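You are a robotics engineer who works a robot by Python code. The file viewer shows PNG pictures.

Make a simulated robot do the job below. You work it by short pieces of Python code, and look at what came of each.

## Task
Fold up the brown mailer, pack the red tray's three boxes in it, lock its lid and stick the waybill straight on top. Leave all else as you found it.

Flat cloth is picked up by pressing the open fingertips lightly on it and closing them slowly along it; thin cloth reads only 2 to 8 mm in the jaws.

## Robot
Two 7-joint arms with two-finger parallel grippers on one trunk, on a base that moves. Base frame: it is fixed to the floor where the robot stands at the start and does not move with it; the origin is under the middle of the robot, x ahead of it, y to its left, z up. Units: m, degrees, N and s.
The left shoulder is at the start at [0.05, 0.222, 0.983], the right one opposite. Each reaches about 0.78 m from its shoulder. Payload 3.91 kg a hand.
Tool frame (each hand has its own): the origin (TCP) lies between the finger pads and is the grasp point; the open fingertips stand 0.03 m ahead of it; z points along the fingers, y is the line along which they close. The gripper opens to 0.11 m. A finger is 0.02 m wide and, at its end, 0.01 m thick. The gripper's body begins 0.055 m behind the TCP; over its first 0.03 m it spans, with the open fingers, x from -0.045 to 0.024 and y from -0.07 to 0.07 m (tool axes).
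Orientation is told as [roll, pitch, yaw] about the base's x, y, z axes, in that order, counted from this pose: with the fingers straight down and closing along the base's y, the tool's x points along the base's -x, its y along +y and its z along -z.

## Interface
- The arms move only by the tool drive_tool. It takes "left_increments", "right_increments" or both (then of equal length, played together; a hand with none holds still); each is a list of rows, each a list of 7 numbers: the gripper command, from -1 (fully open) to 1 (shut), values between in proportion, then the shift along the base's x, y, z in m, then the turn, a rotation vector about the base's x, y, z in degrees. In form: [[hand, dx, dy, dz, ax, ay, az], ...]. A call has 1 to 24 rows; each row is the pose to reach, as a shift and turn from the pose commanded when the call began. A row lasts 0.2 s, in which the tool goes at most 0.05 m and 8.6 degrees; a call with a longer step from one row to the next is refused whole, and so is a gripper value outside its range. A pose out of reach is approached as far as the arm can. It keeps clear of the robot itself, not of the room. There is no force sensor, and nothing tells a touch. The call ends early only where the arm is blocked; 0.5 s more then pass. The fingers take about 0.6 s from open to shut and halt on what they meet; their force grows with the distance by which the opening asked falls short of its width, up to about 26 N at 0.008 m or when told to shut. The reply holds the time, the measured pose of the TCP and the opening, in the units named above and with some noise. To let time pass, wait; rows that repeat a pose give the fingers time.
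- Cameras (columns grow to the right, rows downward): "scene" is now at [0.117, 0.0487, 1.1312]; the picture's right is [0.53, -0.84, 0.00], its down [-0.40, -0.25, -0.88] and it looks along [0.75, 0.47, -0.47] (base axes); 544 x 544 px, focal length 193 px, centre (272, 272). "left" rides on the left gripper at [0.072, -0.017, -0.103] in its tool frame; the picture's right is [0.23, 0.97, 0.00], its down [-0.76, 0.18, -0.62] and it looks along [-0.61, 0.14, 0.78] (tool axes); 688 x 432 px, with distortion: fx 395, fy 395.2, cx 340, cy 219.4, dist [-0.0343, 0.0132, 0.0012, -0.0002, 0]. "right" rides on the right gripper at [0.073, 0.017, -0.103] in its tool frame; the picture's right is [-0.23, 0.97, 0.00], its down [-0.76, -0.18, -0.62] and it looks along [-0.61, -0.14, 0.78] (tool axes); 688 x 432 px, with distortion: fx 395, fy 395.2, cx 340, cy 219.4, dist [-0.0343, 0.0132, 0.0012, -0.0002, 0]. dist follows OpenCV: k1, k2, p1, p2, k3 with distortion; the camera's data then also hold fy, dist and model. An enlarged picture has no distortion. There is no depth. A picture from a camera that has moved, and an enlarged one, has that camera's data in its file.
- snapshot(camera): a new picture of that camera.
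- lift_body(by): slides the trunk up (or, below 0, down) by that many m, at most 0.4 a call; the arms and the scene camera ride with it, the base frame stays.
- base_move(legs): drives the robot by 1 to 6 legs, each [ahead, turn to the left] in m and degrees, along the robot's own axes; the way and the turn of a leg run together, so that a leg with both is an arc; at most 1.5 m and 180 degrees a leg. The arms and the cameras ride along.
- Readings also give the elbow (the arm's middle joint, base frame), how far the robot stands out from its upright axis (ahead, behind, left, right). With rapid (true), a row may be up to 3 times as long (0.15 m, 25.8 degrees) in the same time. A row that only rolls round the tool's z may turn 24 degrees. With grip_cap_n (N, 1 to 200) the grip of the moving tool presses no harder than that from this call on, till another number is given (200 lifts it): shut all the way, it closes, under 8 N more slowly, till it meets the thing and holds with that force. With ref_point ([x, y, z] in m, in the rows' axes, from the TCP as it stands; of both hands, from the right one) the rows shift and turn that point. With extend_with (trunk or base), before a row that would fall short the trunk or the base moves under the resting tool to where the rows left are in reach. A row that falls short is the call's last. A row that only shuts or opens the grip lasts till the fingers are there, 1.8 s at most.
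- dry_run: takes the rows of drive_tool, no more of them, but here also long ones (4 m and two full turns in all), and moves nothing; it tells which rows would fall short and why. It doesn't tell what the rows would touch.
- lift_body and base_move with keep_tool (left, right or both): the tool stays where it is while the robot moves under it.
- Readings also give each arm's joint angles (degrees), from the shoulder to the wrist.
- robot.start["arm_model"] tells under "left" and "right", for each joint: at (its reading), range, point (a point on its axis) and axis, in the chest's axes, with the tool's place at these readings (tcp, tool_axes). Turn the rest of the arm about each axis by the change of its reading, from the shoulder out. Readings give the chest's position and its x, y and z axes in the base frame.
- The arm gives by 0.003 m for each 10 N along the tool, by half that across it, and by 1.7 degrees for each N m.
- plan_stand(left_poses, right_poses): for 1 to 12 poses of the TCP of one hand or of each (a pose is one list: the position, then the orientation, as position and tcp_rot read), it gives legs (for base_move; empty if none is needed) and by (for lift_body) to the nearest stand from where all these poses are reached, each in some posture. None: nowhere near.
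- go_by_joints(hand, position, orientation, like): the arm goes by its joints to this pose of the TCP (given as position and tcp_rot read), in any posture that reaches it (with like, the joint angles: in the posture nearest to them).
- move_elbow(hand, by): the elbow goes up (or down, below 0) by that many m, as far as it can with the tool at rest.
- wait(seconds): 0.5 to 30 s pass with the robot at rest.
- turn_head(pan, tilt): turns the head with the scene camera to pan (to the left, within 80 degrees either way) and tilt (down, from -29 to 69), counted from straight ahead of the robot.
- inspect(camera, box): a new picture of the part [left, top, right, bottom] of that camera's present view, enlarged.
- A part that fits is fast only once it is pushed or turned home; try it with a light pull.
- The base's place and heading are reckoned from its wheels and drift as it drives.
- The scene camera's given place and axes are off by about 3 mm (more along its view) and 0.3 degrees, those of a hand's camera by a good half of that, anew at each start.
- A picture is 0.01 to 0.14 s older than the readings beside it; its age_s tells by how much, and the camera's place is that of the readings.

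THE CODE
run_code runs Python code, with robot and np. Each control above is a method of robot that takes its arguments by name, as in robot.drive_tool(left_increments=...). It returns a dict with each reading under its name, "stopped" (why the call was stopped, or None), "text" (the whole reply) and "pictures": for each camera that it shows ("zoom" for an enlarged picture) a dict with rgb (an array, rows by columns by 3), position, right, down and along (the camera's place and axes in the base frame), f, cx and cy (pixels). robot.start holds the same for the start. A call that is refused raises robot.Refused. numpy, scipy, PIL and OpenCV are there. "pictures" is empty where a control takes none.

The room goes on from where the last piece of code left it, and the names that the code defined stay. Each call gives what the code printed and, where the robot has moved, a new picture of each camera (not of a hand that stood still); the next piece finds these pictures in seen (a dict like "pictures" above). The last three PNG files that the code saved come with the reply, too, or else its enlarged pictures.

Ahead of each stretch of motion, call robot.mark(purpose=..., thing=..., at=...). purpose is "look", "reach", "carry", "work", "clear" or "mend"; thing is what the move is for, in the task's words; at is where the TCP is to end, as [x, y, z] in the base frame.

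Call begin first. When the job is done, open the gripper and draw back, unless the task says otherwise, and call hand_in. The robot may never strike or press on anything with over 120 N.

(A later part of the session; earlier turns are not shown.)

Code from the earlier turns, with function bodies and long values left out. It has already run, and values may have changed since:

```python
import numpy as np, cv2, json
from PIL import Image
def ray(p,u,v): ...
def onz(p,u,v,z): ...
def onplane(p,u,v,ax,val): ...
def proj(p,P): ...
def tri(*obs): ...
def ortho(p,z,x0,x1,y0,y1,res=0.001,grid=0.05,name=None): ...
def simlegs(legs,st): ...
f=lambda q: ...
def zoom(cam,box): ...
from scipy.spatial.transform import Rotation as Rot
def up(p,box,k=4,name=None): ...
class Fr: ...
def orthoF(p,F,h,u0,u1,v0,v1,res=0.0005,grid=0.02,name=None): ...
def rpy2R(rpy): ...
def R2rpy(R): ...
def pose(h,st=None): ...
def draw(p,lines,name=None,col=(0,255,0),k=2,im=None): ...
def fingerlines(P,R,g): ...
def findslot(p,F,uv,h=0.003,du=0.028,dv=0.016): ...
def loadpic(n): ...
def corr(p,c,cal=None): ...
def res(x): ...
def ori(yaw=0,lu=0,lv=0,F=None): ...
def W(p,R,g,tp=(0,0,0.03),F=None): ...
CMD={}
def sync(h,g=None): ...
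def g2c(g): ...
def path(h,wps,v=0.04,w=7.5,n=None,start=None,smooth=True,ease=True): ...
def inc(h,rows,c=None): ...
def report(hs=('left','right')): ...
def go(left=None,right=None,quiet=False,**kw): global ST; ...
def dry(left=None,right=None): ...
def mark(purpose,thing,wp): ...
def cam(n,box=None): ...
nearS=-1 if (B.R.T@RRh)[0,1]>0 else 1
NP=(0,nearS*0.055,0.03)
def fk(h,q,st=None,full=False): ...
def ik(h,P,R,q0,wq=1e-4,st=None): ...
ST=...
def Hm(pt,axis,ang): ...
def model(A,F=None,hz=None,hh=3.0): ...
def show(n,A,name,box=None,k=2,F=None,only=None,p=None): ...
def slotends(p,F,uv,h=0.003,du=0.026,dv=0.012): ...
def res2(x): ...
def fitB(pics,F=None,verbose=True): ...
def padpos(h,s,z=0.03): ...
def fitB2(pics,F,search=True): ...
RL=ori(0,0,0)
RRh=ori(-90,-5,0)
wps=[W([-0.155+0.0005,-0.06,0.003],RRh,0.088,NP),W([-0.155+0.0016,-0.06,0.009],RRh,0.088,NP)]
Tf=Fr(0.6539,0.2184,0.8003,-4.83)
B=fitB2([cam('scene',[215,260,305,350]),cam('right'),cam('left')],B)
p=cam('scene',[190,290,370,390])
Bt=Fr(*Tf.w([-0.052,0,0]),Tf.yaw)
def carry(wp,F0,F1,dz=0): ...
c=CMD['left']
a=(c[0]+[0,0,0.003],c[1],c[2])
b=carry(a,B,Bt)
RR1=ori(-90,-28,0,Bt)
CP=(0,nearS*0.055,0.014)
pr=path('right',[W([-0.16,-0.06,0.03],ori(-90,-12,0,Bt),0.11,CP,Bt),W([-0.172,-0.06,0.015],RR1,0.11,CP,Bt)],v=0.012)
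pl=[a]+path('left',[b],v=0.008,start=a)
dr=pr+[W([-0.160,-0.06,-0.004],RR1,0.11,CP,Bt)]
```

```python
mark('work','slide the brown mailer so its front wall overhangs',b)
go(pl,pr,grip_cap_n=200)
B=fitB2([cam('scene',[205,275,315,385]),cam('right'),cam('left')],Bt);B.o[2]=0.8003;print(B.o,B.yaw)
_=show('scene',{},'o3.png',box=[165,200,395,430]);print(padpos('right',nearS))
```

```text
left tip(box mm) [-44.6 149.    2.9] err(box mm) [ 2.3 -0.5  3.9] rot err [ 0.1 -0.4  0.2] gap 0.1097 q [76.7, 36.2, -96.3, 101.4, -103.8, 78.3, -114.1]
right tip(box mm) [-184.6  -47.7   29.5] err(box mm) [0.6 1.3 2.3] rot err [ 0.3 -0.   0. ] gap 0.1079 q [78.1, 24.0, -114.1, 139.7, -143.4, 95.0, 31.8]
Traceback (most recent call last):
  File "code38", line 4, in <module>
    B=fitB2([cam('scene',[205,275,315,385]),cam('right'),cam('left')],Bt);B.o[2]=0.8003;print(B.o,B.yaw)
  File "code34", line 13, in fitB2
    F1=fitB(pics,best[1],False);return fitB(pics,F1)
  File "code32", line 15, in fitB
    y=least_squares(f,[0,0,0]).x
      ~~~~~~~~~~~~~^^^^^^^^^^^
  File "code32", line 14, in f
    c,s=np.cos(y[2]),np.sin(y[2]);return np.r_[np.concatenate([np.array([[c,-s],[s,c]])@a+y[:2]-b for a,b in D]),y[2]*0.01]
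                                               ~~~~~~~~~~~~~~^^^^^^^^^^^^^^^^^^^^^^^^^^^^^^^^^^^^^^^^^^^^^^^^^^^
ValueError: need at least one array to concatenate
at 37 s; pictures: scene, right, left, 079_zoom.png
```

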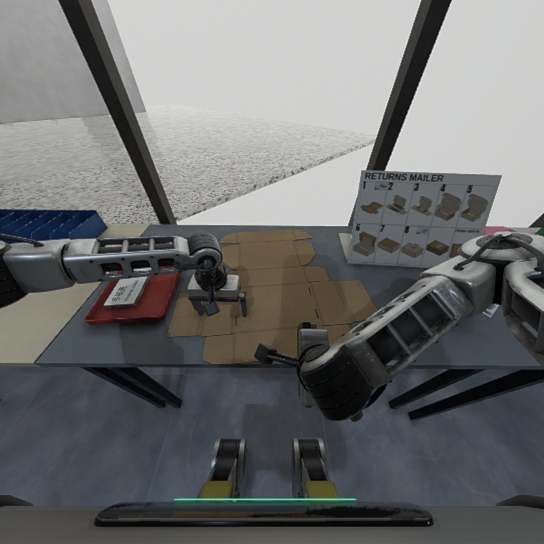

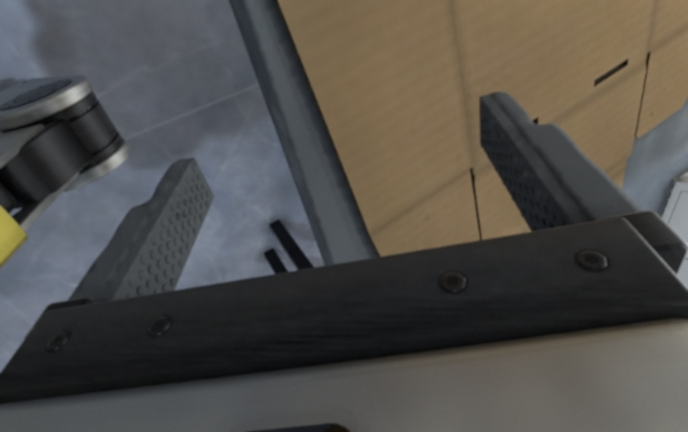

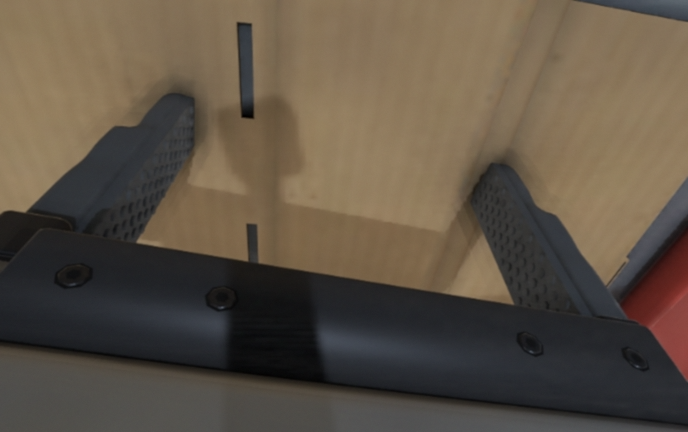

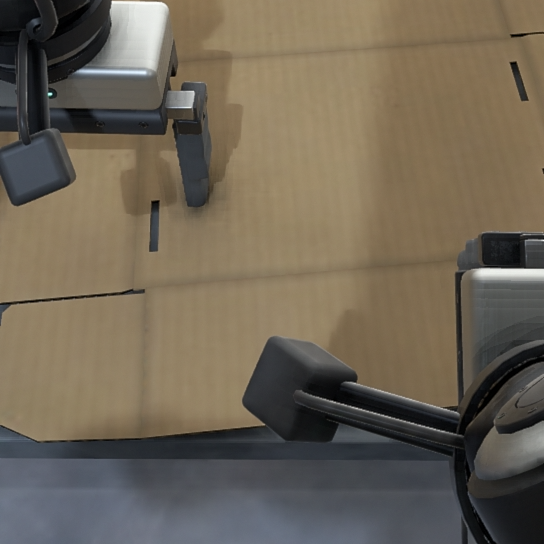

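```python
p=cam('scene',[165,200,395,430])
_=orthoF(p,Tf,0.003,-0.24,0.40,-0.32,0.32,res=0.0006,name='o1.png')
pz=loadpic('079_zoom');pz=corr(pz,'s')
a1=Tf.l(onz(pz,153.5,251,0.8033));a2=Tf.l(onz(pz,514,62,0.8033));print(a1,a2)
d=a1-a2;yaw=np.degrees(np.arctan2(d[1],d[0])-np.arctan2(0.2224,-0.1122));c=(a1+a2)/2
B=Fr(*Tf.w([c[0],c[1],0]),Tf.yaw+yaw);print(B.o,B.yaw)
B=fitB([pz,cam('right'),cam('left')],B)
```

```text
[-0.0813  0.1053  0.003 ] [ 0.053  -0.1047  0.003 ]
[0.6398 0.2199 0.8003] 0.999092737997656
[  24.7 -111.2] [0.7 0.6]
[  56.1 -111.2] [0.6 0.7]
[-56.1 111.2] [-0.1  0.4]
[-24.7 111.2] [0.1 0.4]
[ 56.1 111.2] [ 3.1 -3.2]
[  24.7 -111.2] [2.  2.3]
[  56.1 -111.2] [2.1 2.3]
[-56.1 111.2] [-0.3  1.2]
[-24.7 111.2] [-0.4  1.3]
[ 24.7 111.2] [-1.5  1.4]
shift [0.7 0.7] 0.23 10
at 37 s; pictures: o1.png
```

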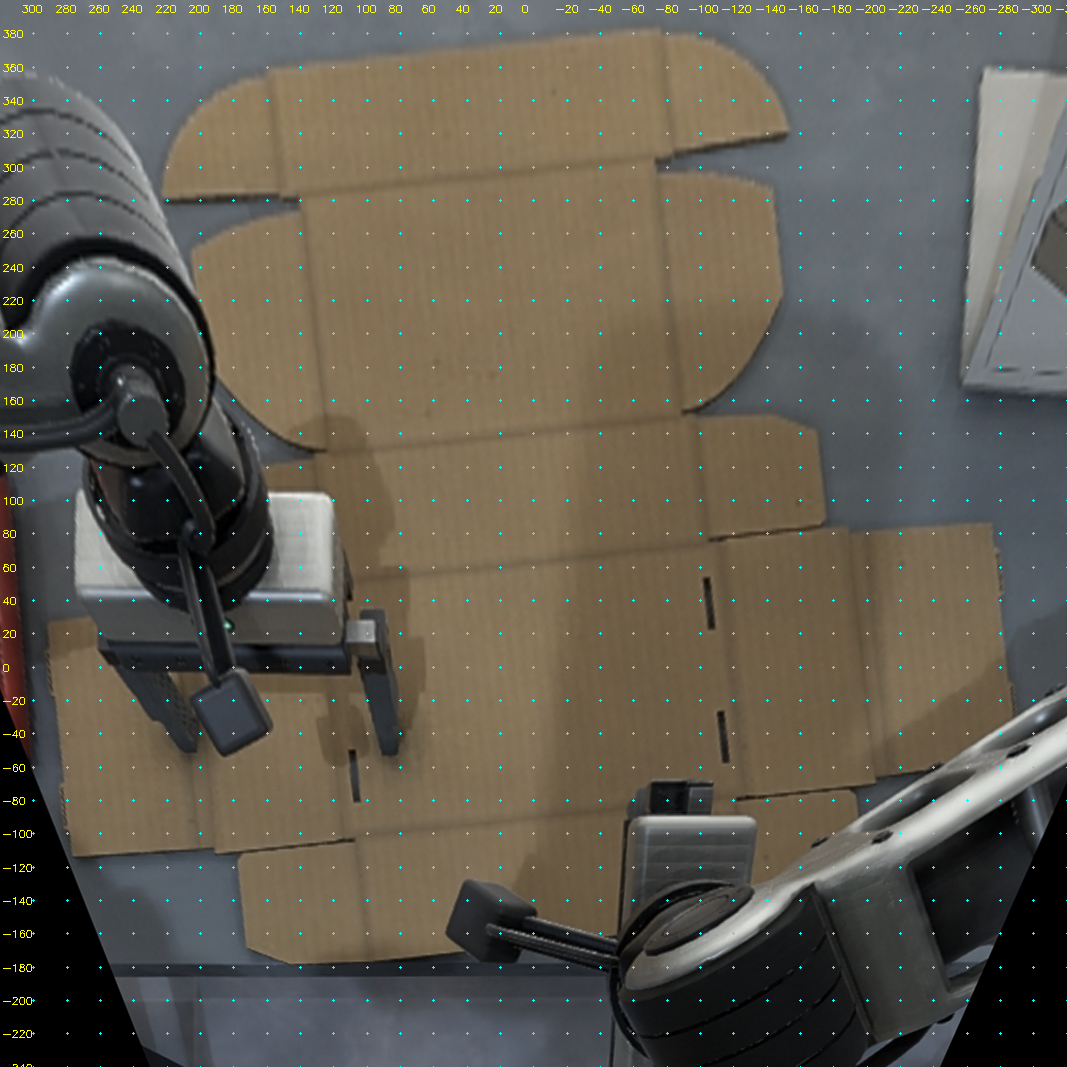

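```python
FP=(0,-nearS*0.055,0.03)
RH=ori(-90,5,0)
pr=path('right',[W([-0.02,-0.17,0.07],ori(-90,-8,0),0.11,FP),W([0.080,-0.240,0.022],RH,0.11,FP),W([0.081,-0.242,0.0],RH,0.11,FP)],v=[0.035,0.035,0.012])
_=dry(None,pr)
mark('mend','far edge of the mailer side flap',pr[-1])
go(right=pr)
print(padpos('right',-nearS),padpos('right',nearS))
_=show('right',{},'o1.png')
```

```text
every row is in reach
left tip(box mm) [-13.3 149.1   2.4] err(box mm) [ 2.1 -0.6  3.9] rot err [ 0.1 -0.3  0.1] gap 0.1097 q [76.7, 36.2, -96.3, 101.3, -103.8, 78.3, -114.2]
right tip(box mm) [  26.7 -239.6    5. ] err(box mm) [0.5 2.3 0.2] rot err [ 0.1 -0.  -0.1] gap 0.1078 q [84.8, 39.6, -105.4, 75.6, -86.6, 75.3, -59.9]
[  80.4 -239.7    0.3] [ -27.  -239.5    9.7]
at 40 s; pictures: scene, right, o1.png
```

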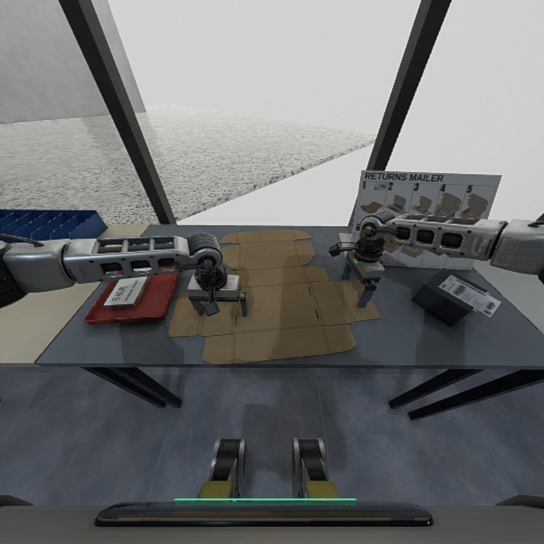

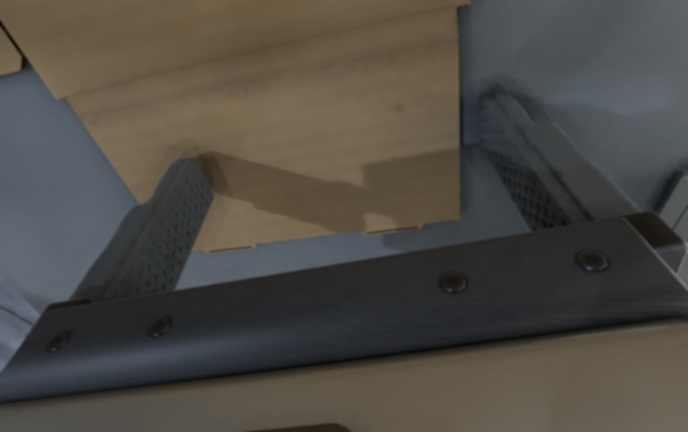

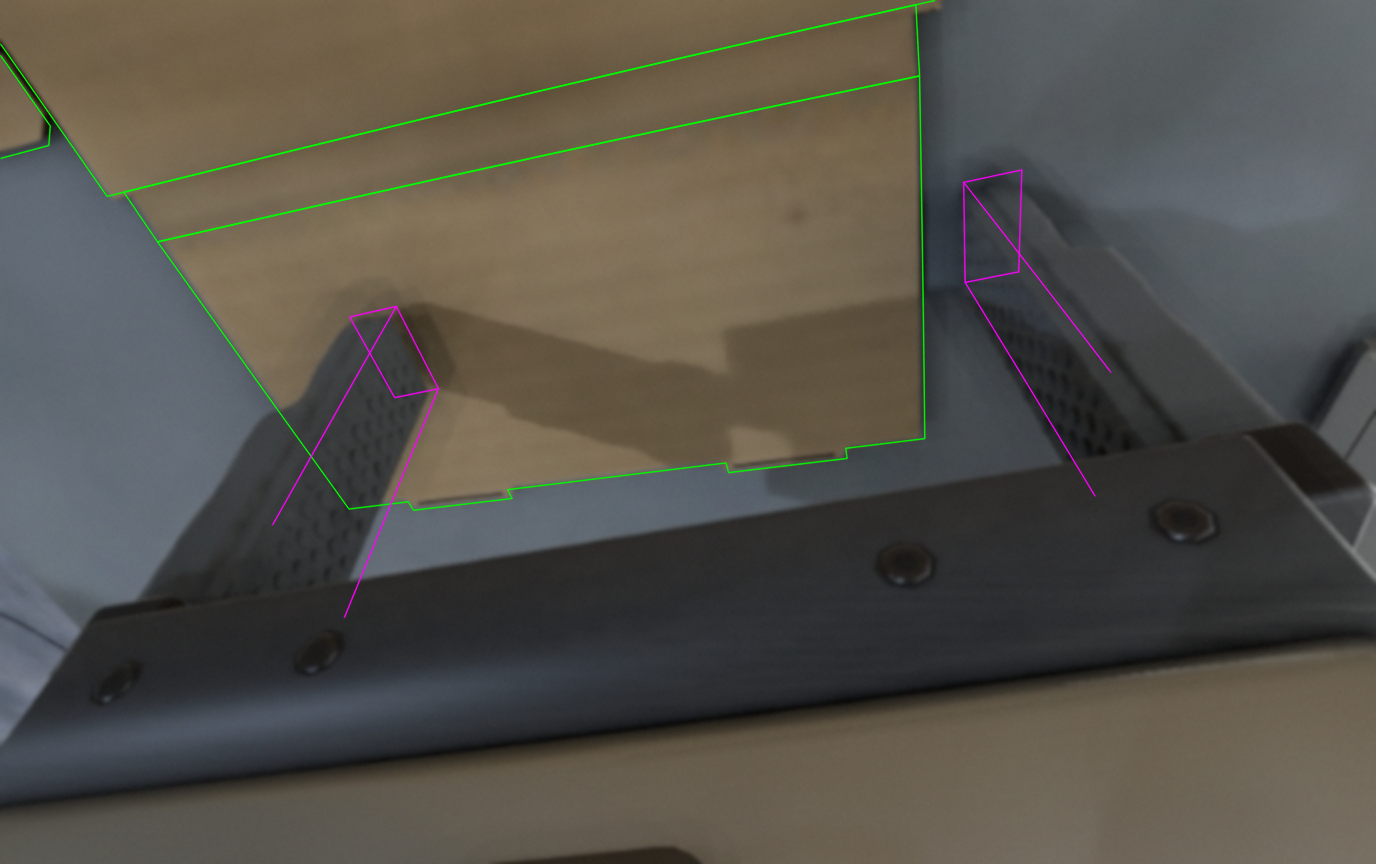

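```python
MOUNT={}
for h in('left','right'):
    p=robot.start['pictures'][h];P,R=pose(h,robot.start);A=np.stack([p['right'],p['down'],p['along']],1)
    MOUNT[h]=(R.T@(p['position']-P),R.T@A);print(MOUNT[h])
def fresh(h):
    p=robot.snapshot(camera=h)['pictures'][h];A=np.stack([p['right'],p['down'],p['along']],1)
    R=Rot.from_matrix(A@MOUNT[h][1].T).as_matrix();P=p['position']-R@MOUNT[h][0]
    ST[h+'_position']=list(P);ST[h+'_tcp_rot']=list(R2rpy(R))
for i in range(2):
    fresh('left');fresh('right');report()
a=W([0.0725,-0.242,0.0],RH,0.11,FP)
ar=carry(a,B,Bt);al=carry(CMD['left'],B,Fr(*Bt.w([-0.010,0,0]),Bt.yaw))
pr=[a]+path('right',[ar],n=8,start=a);pl=[CMD['left']]+path('left',[al],n=8)
mark('work','slide the brown mailer so its front wall overhangs',ar)
go(pl,pr)
p=cam('scene',[165,200,395,430])
_=orthoF(p,Bt,0.003,-0.20,0.40,-0.32,0.32,res=0.0006,name='o1.png')
```

```text
(array([ 0.073 , -0.016 , -0.1027]), array([[ 0.2257, -0.7629, -0.6059],
       [ 0.9742,  0.1763,  0.1408],
       [-0.0006, -0.6221,  0.783 ]]))
(array([ 0.0734,  0.0177, -0.1046]), array([[-0.2277, -0.7612, -0.6073],
       [ 0.9737, -0.1778, -0.1421],
       [ 0.0002, -0.6237,  0.7816]]))
left tip(box mm) [-14.1 147.7   3.2] err(box mm) [ 1.3 -1.8  4.7] rot err [-0.  -0.4  0.3] gap 0.1097 q [76.7, 36.2, -96.3, 101.3, -103.8, 78.3, -114.2]
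right tip(box mm) [  25.8 -241.7    5.5] err(box mm) [-0.4  0.3  0.7] rot err [ 0.1  0.1 -0.1] gap 0.1078 q [84.8, 39.6, -105.4, 75.6, -86.6, 75.3, -59.9]
left tip(box mm) [-14.1 147.7   3.2] err(box mm) [ 1.3 -1.8  4.7] rot err [-0.  -0.4  0.3] gap 0.1097 q [76.7, 36.2, -96.3, 101.3, -103.8, 78.3, -114.2]
right tip(box mm) [  25.8 -241.7    5.5] err(box mm) [-0.4  0.3  0.7] rot err [ 0.1  0.1 -0.1] gap 0.1078 q [84.8, 39.6, -105.4, 75.6, -86.6, 75.3, -59.9]
left tip(box mm) [-46.4 154.6   3.5] err(box mm) [1.5 0.2 5. ] rot err [-0.1 -0.3  0.1] gap 0.1097 q [76.5, 39.3, -97.4, 109.6, -105.7, 78.5, -114.7]
right tip(box mm) [ -46.2 -237.5    4. ] err(box mm) [ 0.1  2.  -0.8] rot err [-0.  -0.1 -0.2] gap 0.1082 q [87.6, 51.1, -109.3, 97.4, -90.7, 72.6, -43.5]
at 42 s; pictures: scene, right, left, o1.png
```

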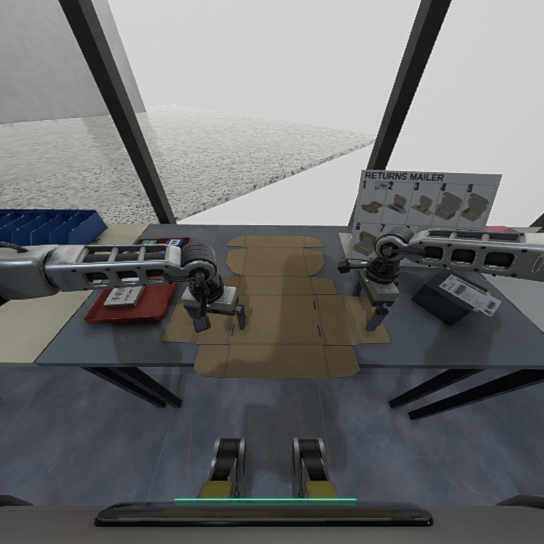

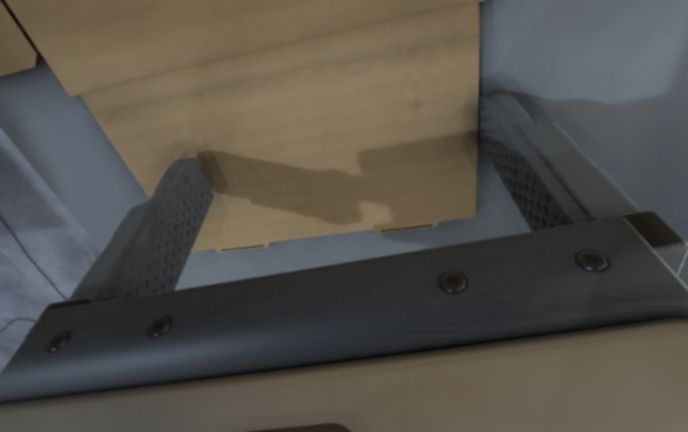

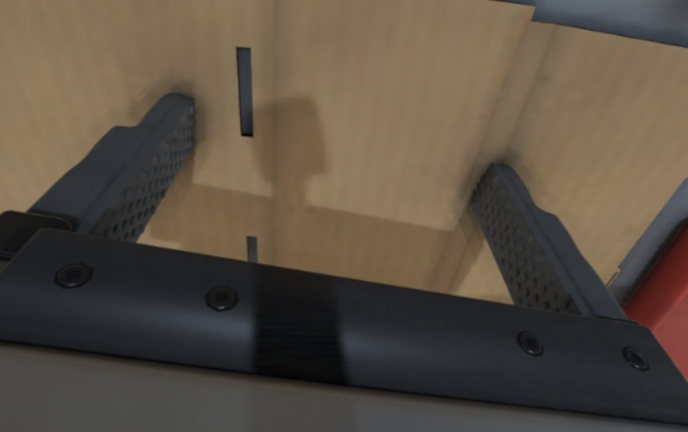

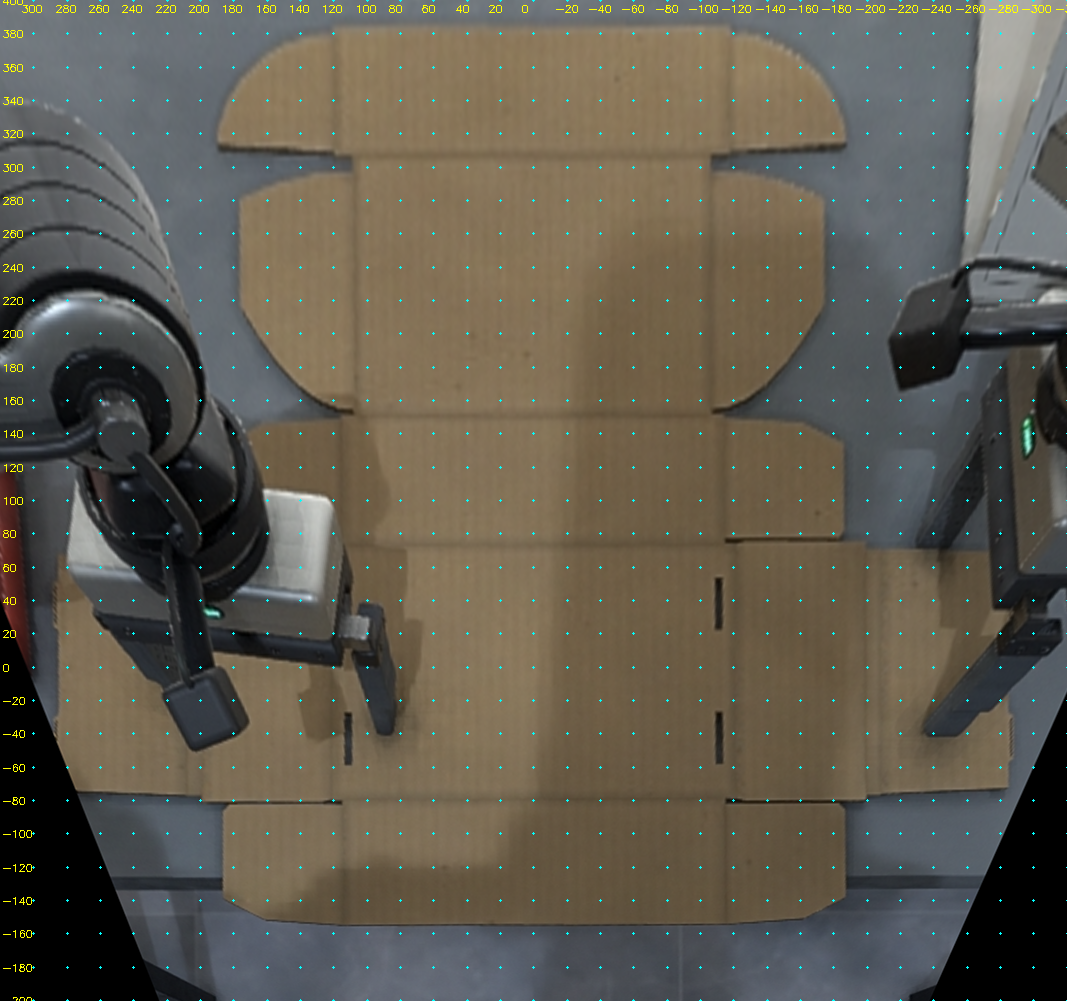

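```python
B=Fr(*Bt.w([-0.002,0,0]),Bt.yaw);B=fitB([cam('scene',[215,280,335,400]),cam('left')],B)
RL=ori(0,0,0)
c=CMD['left']
pl=[(c[0]+[0,0,0.008],c[1],c[2])]+path('left',[W([-0.01,0.152,0.011],RL,0.11),W([0.015,0.152,0.009],RL,0.11),W([0.018,0.152,-0.003],RL,0.11)],v=[0.012,0.012,0.006],start=(c[0]+[0,0,0.008],c[1],c[2]))
CP=(0,nearS*0.055,0.010);V0=-0.06
c=CMD['right']
pr=path('right',[(c[0]+B.R@[0.003,0,0.015],c[1],c[2]),W([-0.11,-0.15,0.055],ori(-90,-8,0),0.11,CP),W([-0.168,V0,0.030],ori(-90,-22,0),0.11,CP),W([-0.166,V0,0.008],ori(-90,-22,0),0.11,CP),W([-0.156,V0,-0.001],ori(-90,-22,0),0.11,CP)],v=[0.015,0.035,0.035,0.015,0.01])
arc=[]
for th in(3,10,19,29,40,52,64):
    t=np.radians(th)
    arc.append(W([-0.076-0.0755*np.cos(t)-0.0015*np.sin(t)+0.001,V0,0.0015+0.0755*np.sin(t)-0.0015*np.cos(t)],ori(-90,-22+14*th/64,0),0.11,CP))
_=dry(pl,pr+arc)
mark('reach','front wall of the brown mailer',pr[-1])
go(pl,pr)
print(padpos('right',nearS,0.01))
```

```text
[ -56.1 -111.2] [-0.5 -0.3]
[ -24.7 -111.2] [-0.5 -0.3]
[  24.7 -111.2] [-0.7 -0.1]
[  56.1 -111.2] [-0.5 -0. ]
[-56.1 111.2] [-1.1 -0.3]
[-24.7 111.2] [-0.9 -0.2]
[-56.1 111.2] [-1.1  0.7]
[-24.7 111.2] [-1.4  0.8]
[ 24.7 111.2] [-2.5  0.7]
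shift [-1.   0.2] 0.2 9
every row is in reach
left tip(box mm) [ 16.7 152.2   2.7] err(box mm) [-1.1  0.2  5.7] rot err [ 0.   0.2 -0.1] gap 0.1096 q [76.4, 36.5, -95.8, 100.1, -103.2, 78.6, -114.6]
right tip(box mm) [-96.3 -57.6   2.5] err(box mm) [1.3 2.3 1.5] rot err [0.1 0.2 0.1] gap 0.1079 q [80.1, 26.1, -115.4, 132.7, -137.7, 84.0, 26.1]
[-153.8  -57.7    1.1]
at 44 s; pictures: scene, right, left, 097_zoom.png
```

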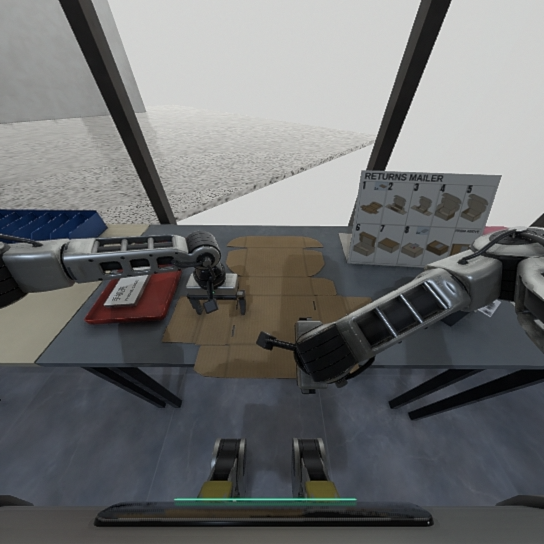

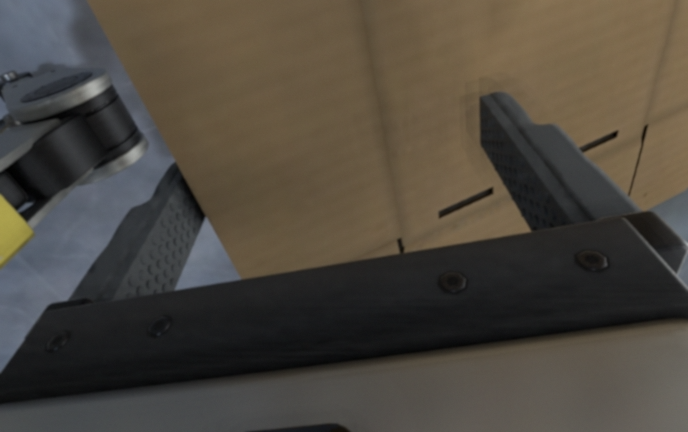

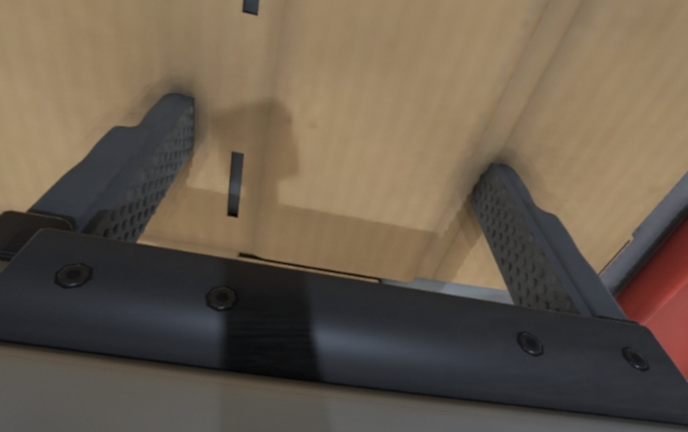

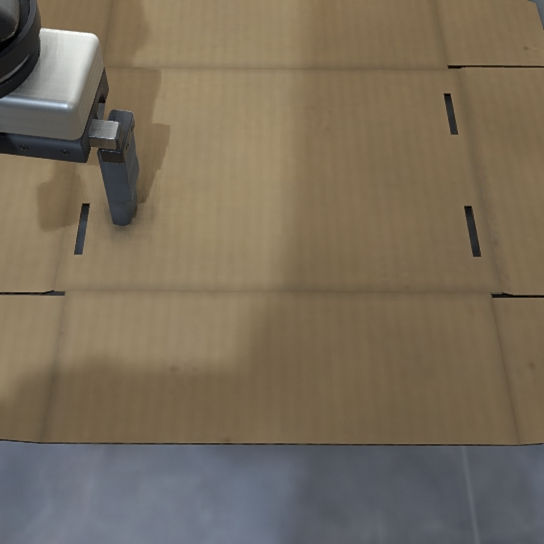

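```python
mark('work','fold up the front wall',arc[-1])
go(right=arc)
fresh('right');fresh('left');report()
_=show('scene',{'front':64},'o1.png',box=[165,200,395,430])
```

```text
left tip(box mm) [ 20.3 150.8   2.9] err(box mm) [ 2.1 -1.   5.9] rot err [-0.3 -0.5  0.5] gap 0.1102 q [76.4, 36.5, -95.6, 100.0, -103.7, 78.1, -114.1]
right tip(box mm) [-53.4 -60.   56.9] err(box mm) [-1.1 -0.   0.3] rot err [-0.1  0.2  0.7] gap 0.109 q [89.4, 30.7, -104.4, 121.6, -106.1, 78.2, 3.0]
left tip(box mm) [ 19.5 150.7   3.2] err(box mm) [ 1.2 -1.1  6.2] rot err [-0.3 -0.6  0.7] gap 0.1102 q [76.4, 36.5, -95.6, 100.0, -103.7, 78.1, -114.1]
right tip(box mm) [-54.1 -58.1  55. ] err(box mm) [-1.7  1.8 -1.5] rot err [0.1 0.4 0.7] gap 0.109 q [89.4, 30.7, -104.4, 121.6, -106.1, 78.2, 3.0]
at 46 s; pictures: scene, right, left, o1.png
```

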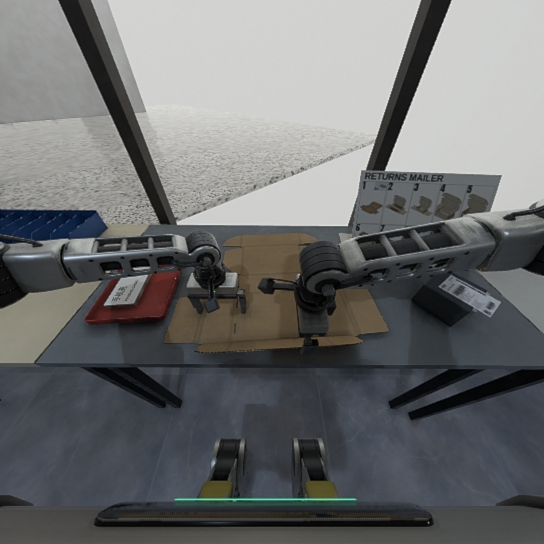

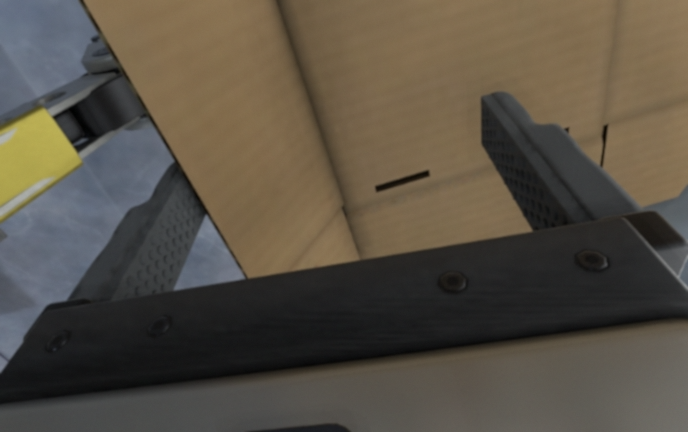

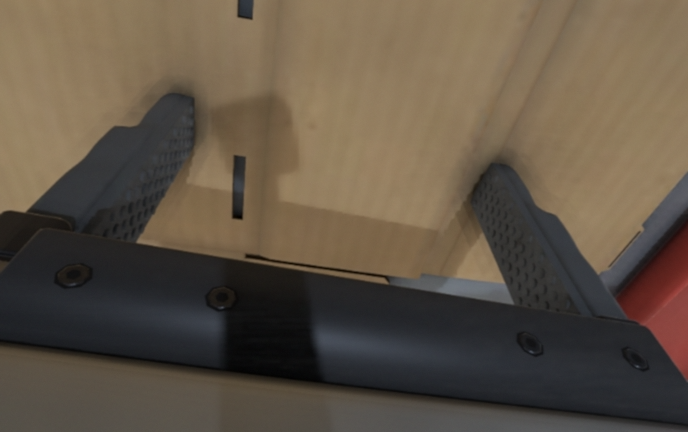

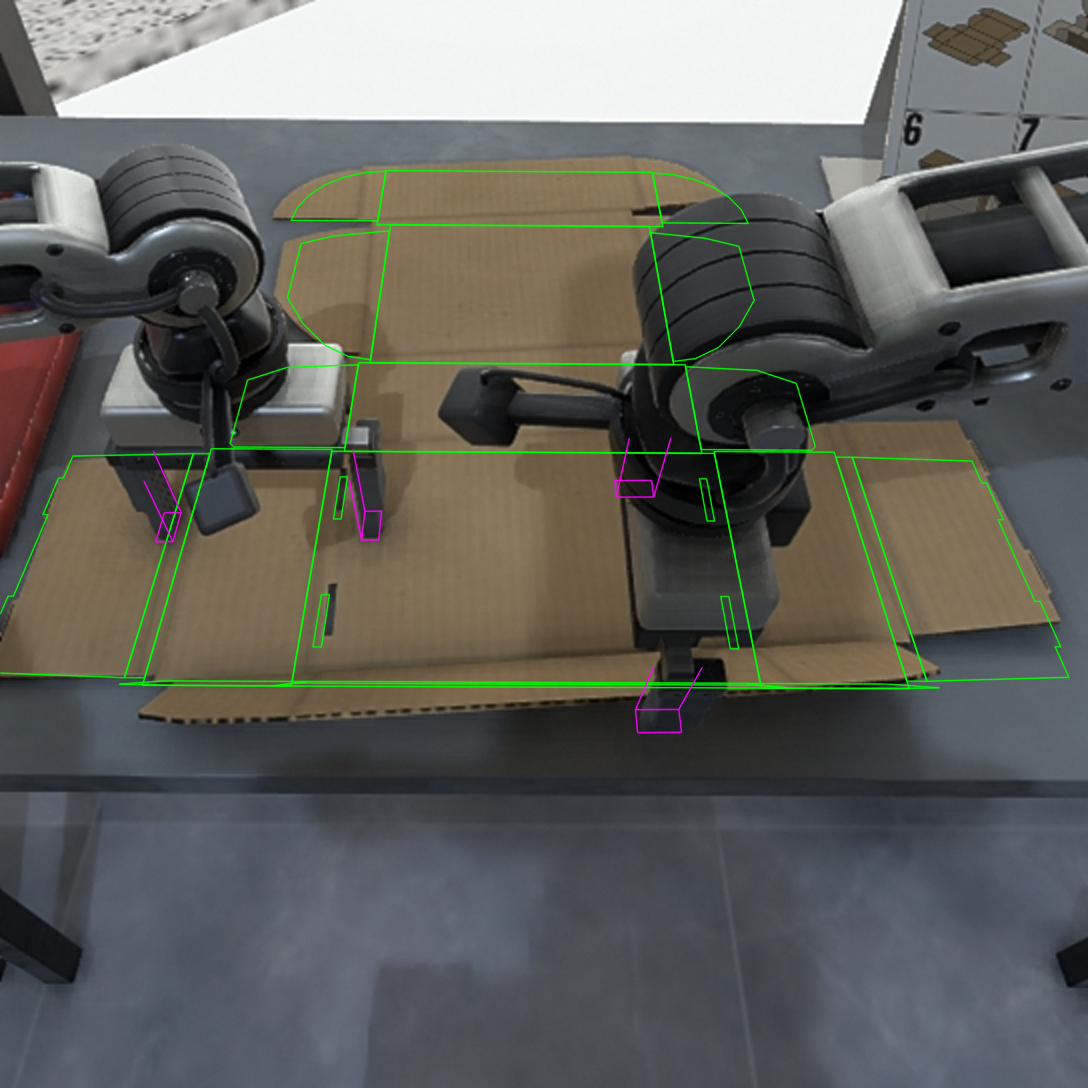

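```python
pS=cam('scene',[165,200,395,430]);pR=cam('right');pL=cam('left')
B1=fitB2([cam('scene',[205,280,305,380]),pR,pL],Fr(*B.w([0.012,0,0]),B.yaw+2.7));print(B1.o,B1.yaw)
_=show('scene',{'front':50},'o1.png',F=B1,p=pS);_=show('right',{'front':50},'o2.png',F=B1,p=pR)
```

```text
shift [-0. -1.] 0.83 7
[-56.1 111.2] [ 0.9 -0.3]
[-24.7 111.2] [ 1.  -0.5]
[ 24.7 111.2] [ 0.7 -0.9]
[ 56.1 111.2] [ 1.  -1.1]
[ -56.1 -111.2] [-0.2  0.4]
[ -24.7 -111.2] [0.2 0.2]
[ 24.7 111.2] [-1.   0.6]
[ 56.1 111.2] [-1.5  0.4]
shift [ 0.1 -0.2] -0.07 8
[0.6111 0.2211 0.8003] -1.176989137147143
at 46 s; pictures: o1.png, o2.png
```

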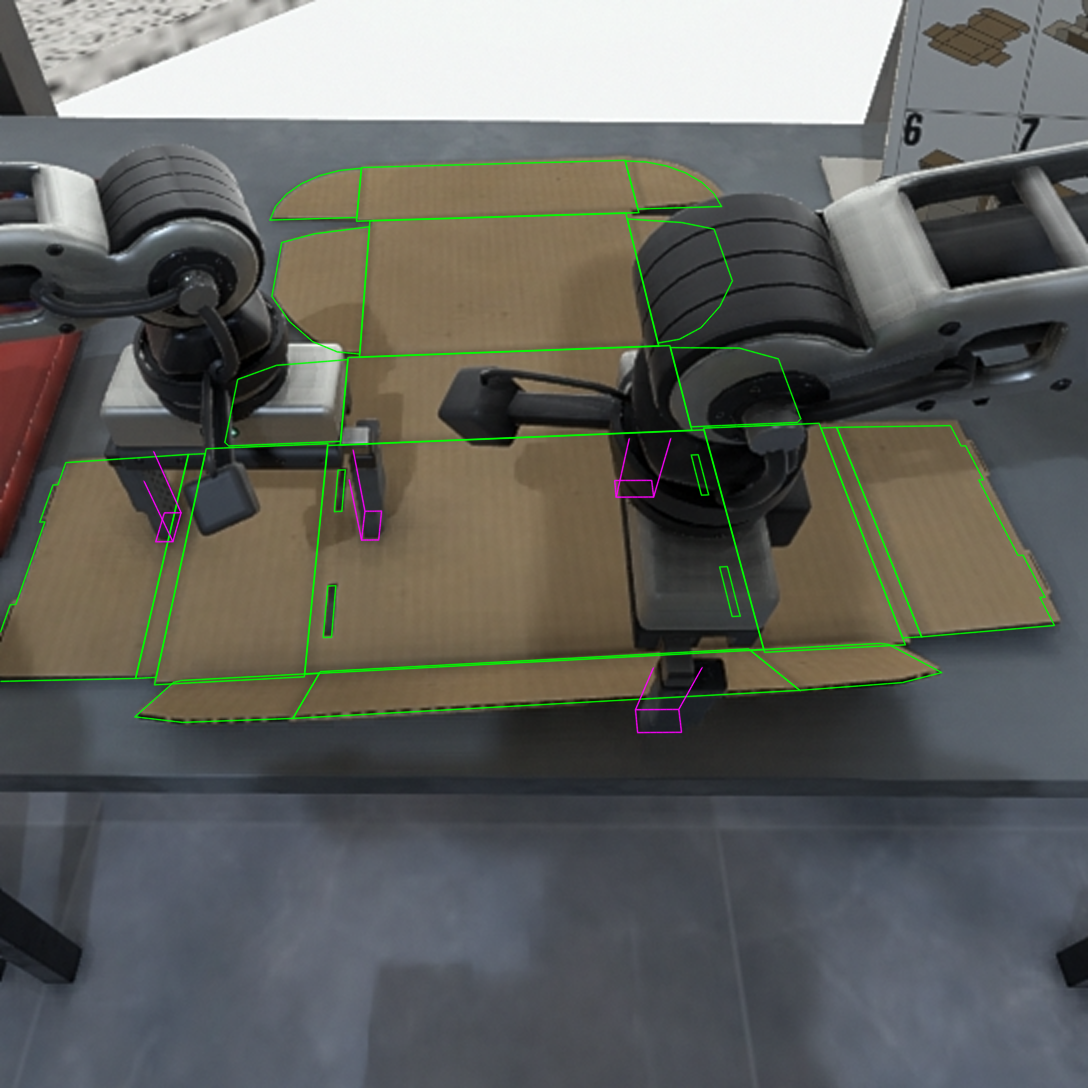

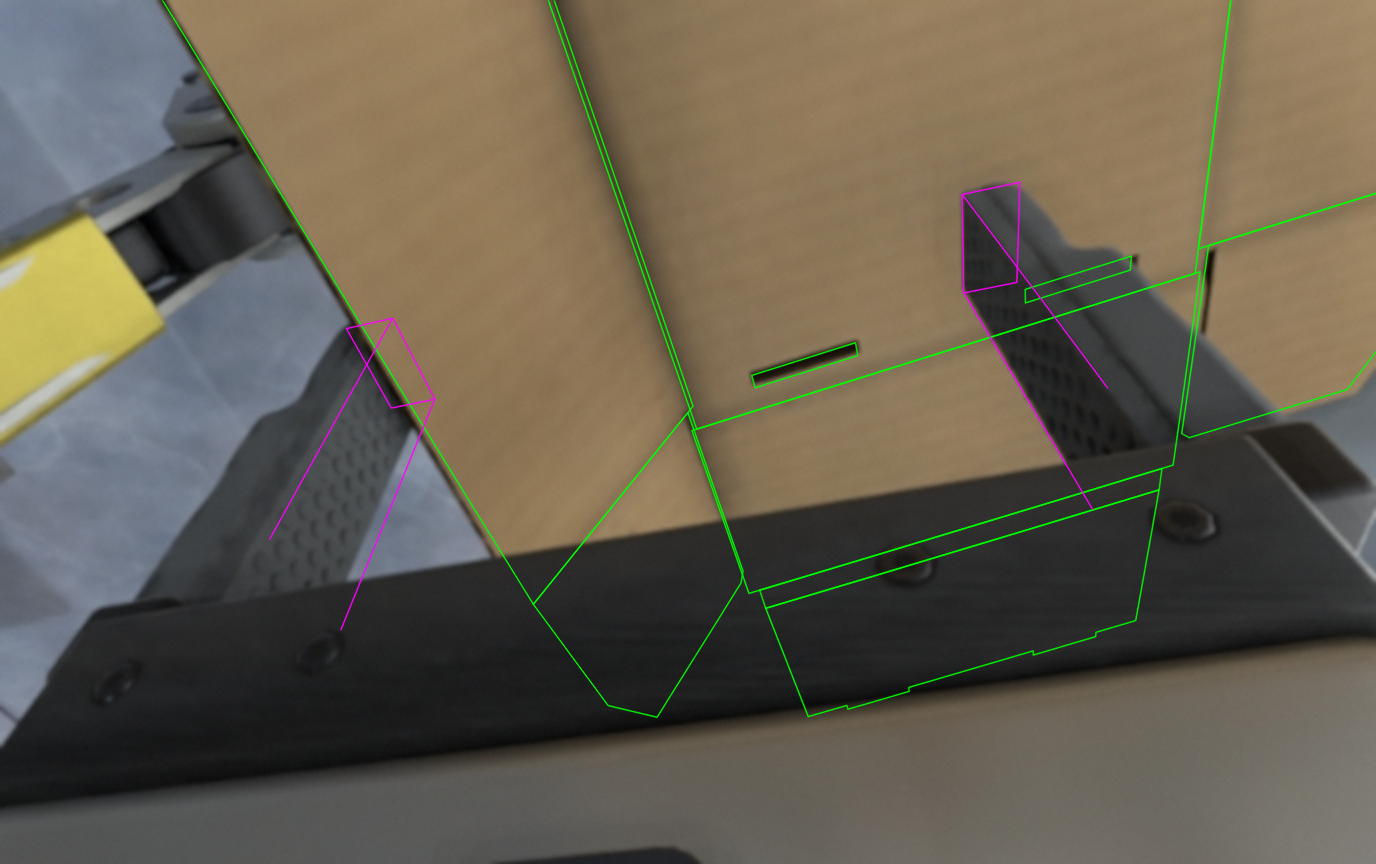

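```python
B=B1
TIP=(0,0,0.03)
a=W([-0.072,V0,0.046],ori(-90,-8,0),0.095);b=W([-0.078,V0,0.037],ori(-90,-4,0),0.045);c=W([-0.0775,V0,0.036],ori(-90,0,0),0.0)
pr=path('right',[a,b,c],v=0.004)
print(len(pr))
mark('work','fold up the front wall',c)
go(right=pr+[c])
pS=cam('scene',[165,200,395,430]);pR=cam('right');pL=cam('left')
B1=fitB2([cam('scene',[205,280,305,380]),pR,pL],B);print(B1.o,B1.yaw)
_=show('scene',{'front':90},'o1.png',F=B1,p=pS)
```

```text
7
left tip(box mm) [ 16.7 151.1   2.7] err(box mm) [ 1.4 -1.3  5.7] rot err [-0.1 -0.3  0.2] gap 0.1102 q [76.4, 36.3, -95.8, 99.9, -103.6, 78.4, -114.3]
right tip(box mm) [-77.9 -59.   40.7] err(box mm) [-0.9  1.2  4.7] rot err [-0.4 -1.   0.7] gap 0.0177 q [87.4, 30.9, -104.6, 117.3, -100.5, 77.3, -6.1]
shift [ 6.4 -3.8] -0.0 2
[-24.7 111.2] [6.5 0.9]
[-24.7 111.2] [7.  1.7]
shift [6.7 1.3] -0.0 2
[0.624  0.2177 0.8003] -4.176989137147143
at 48 s; pictures: scene, right, o1.png
```

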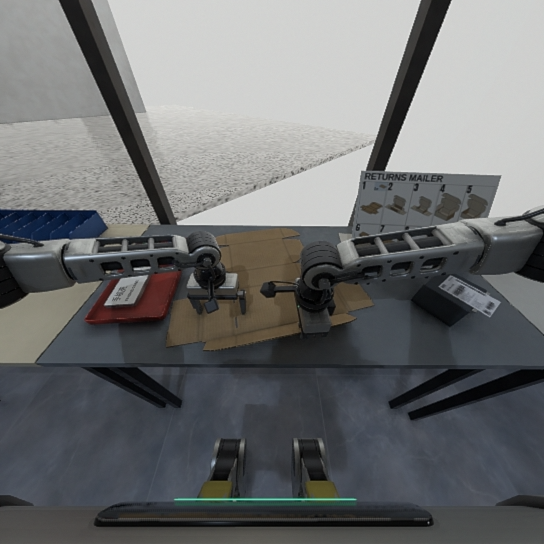

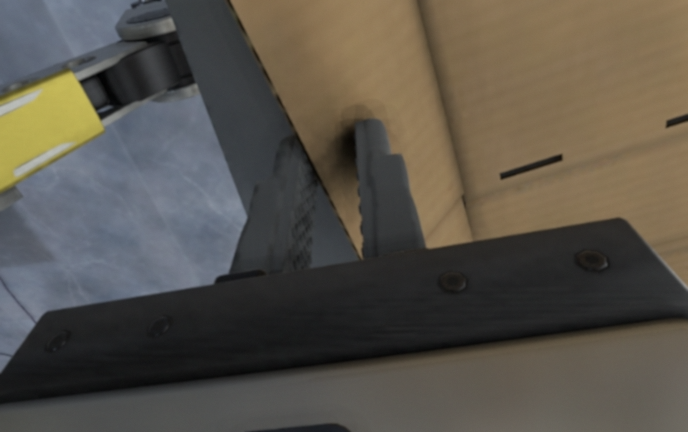

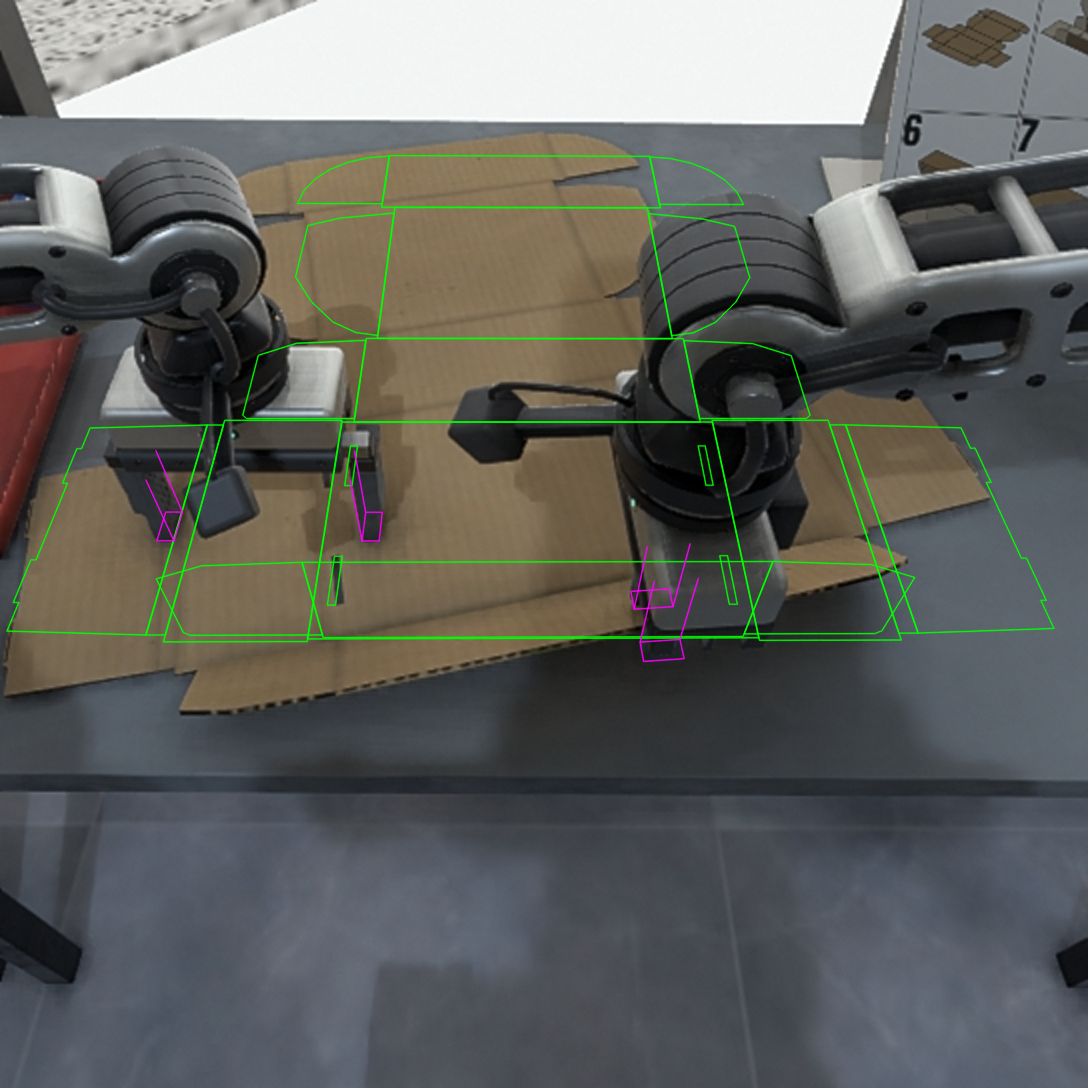

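```python
_=orthoF(pS,Tf,0.003,-0.20,0.42,-0.32,0.32,res=0.0006,name='o1.png')
B1=fitB2([cam('scene',[205,280,305,380]),pR,pL],Fr(0.640,0.222,0.8003,8));print(B1.o,B1.yaw)
_=show('right',{'front':42},'o2.png',F=B1,p=pR);_=show('left',{'front':42},'o3.png',F=B1,p=pL)
```

```text
shift [3.  3.9] 0.12 9
[-56.1 111.2] [-0.4 -1.1]
[-24.7 111.2] [-0.2 -1. ]
[ 24.7 111.2] [-0.6 -0.9]
[ -56.1 -111.2] [0.3 1.4]
[ -24.7 -111.2] [0.2 1.3]
[  24.7 -111.2] [-0.2  1.1]
[-24.7 111.2] [ 0.9 -0.2]
[ 24.7 111.2] [ 0.  -0.3]
[ 56.1 111.2] [-0.1 -0.3]
shift [-0. -0.] 0.01 9
[0.6474 0.227  0.8003] 8.128866647027792
at 48 s; pictures: o1.png, o2.png, o3.png
```

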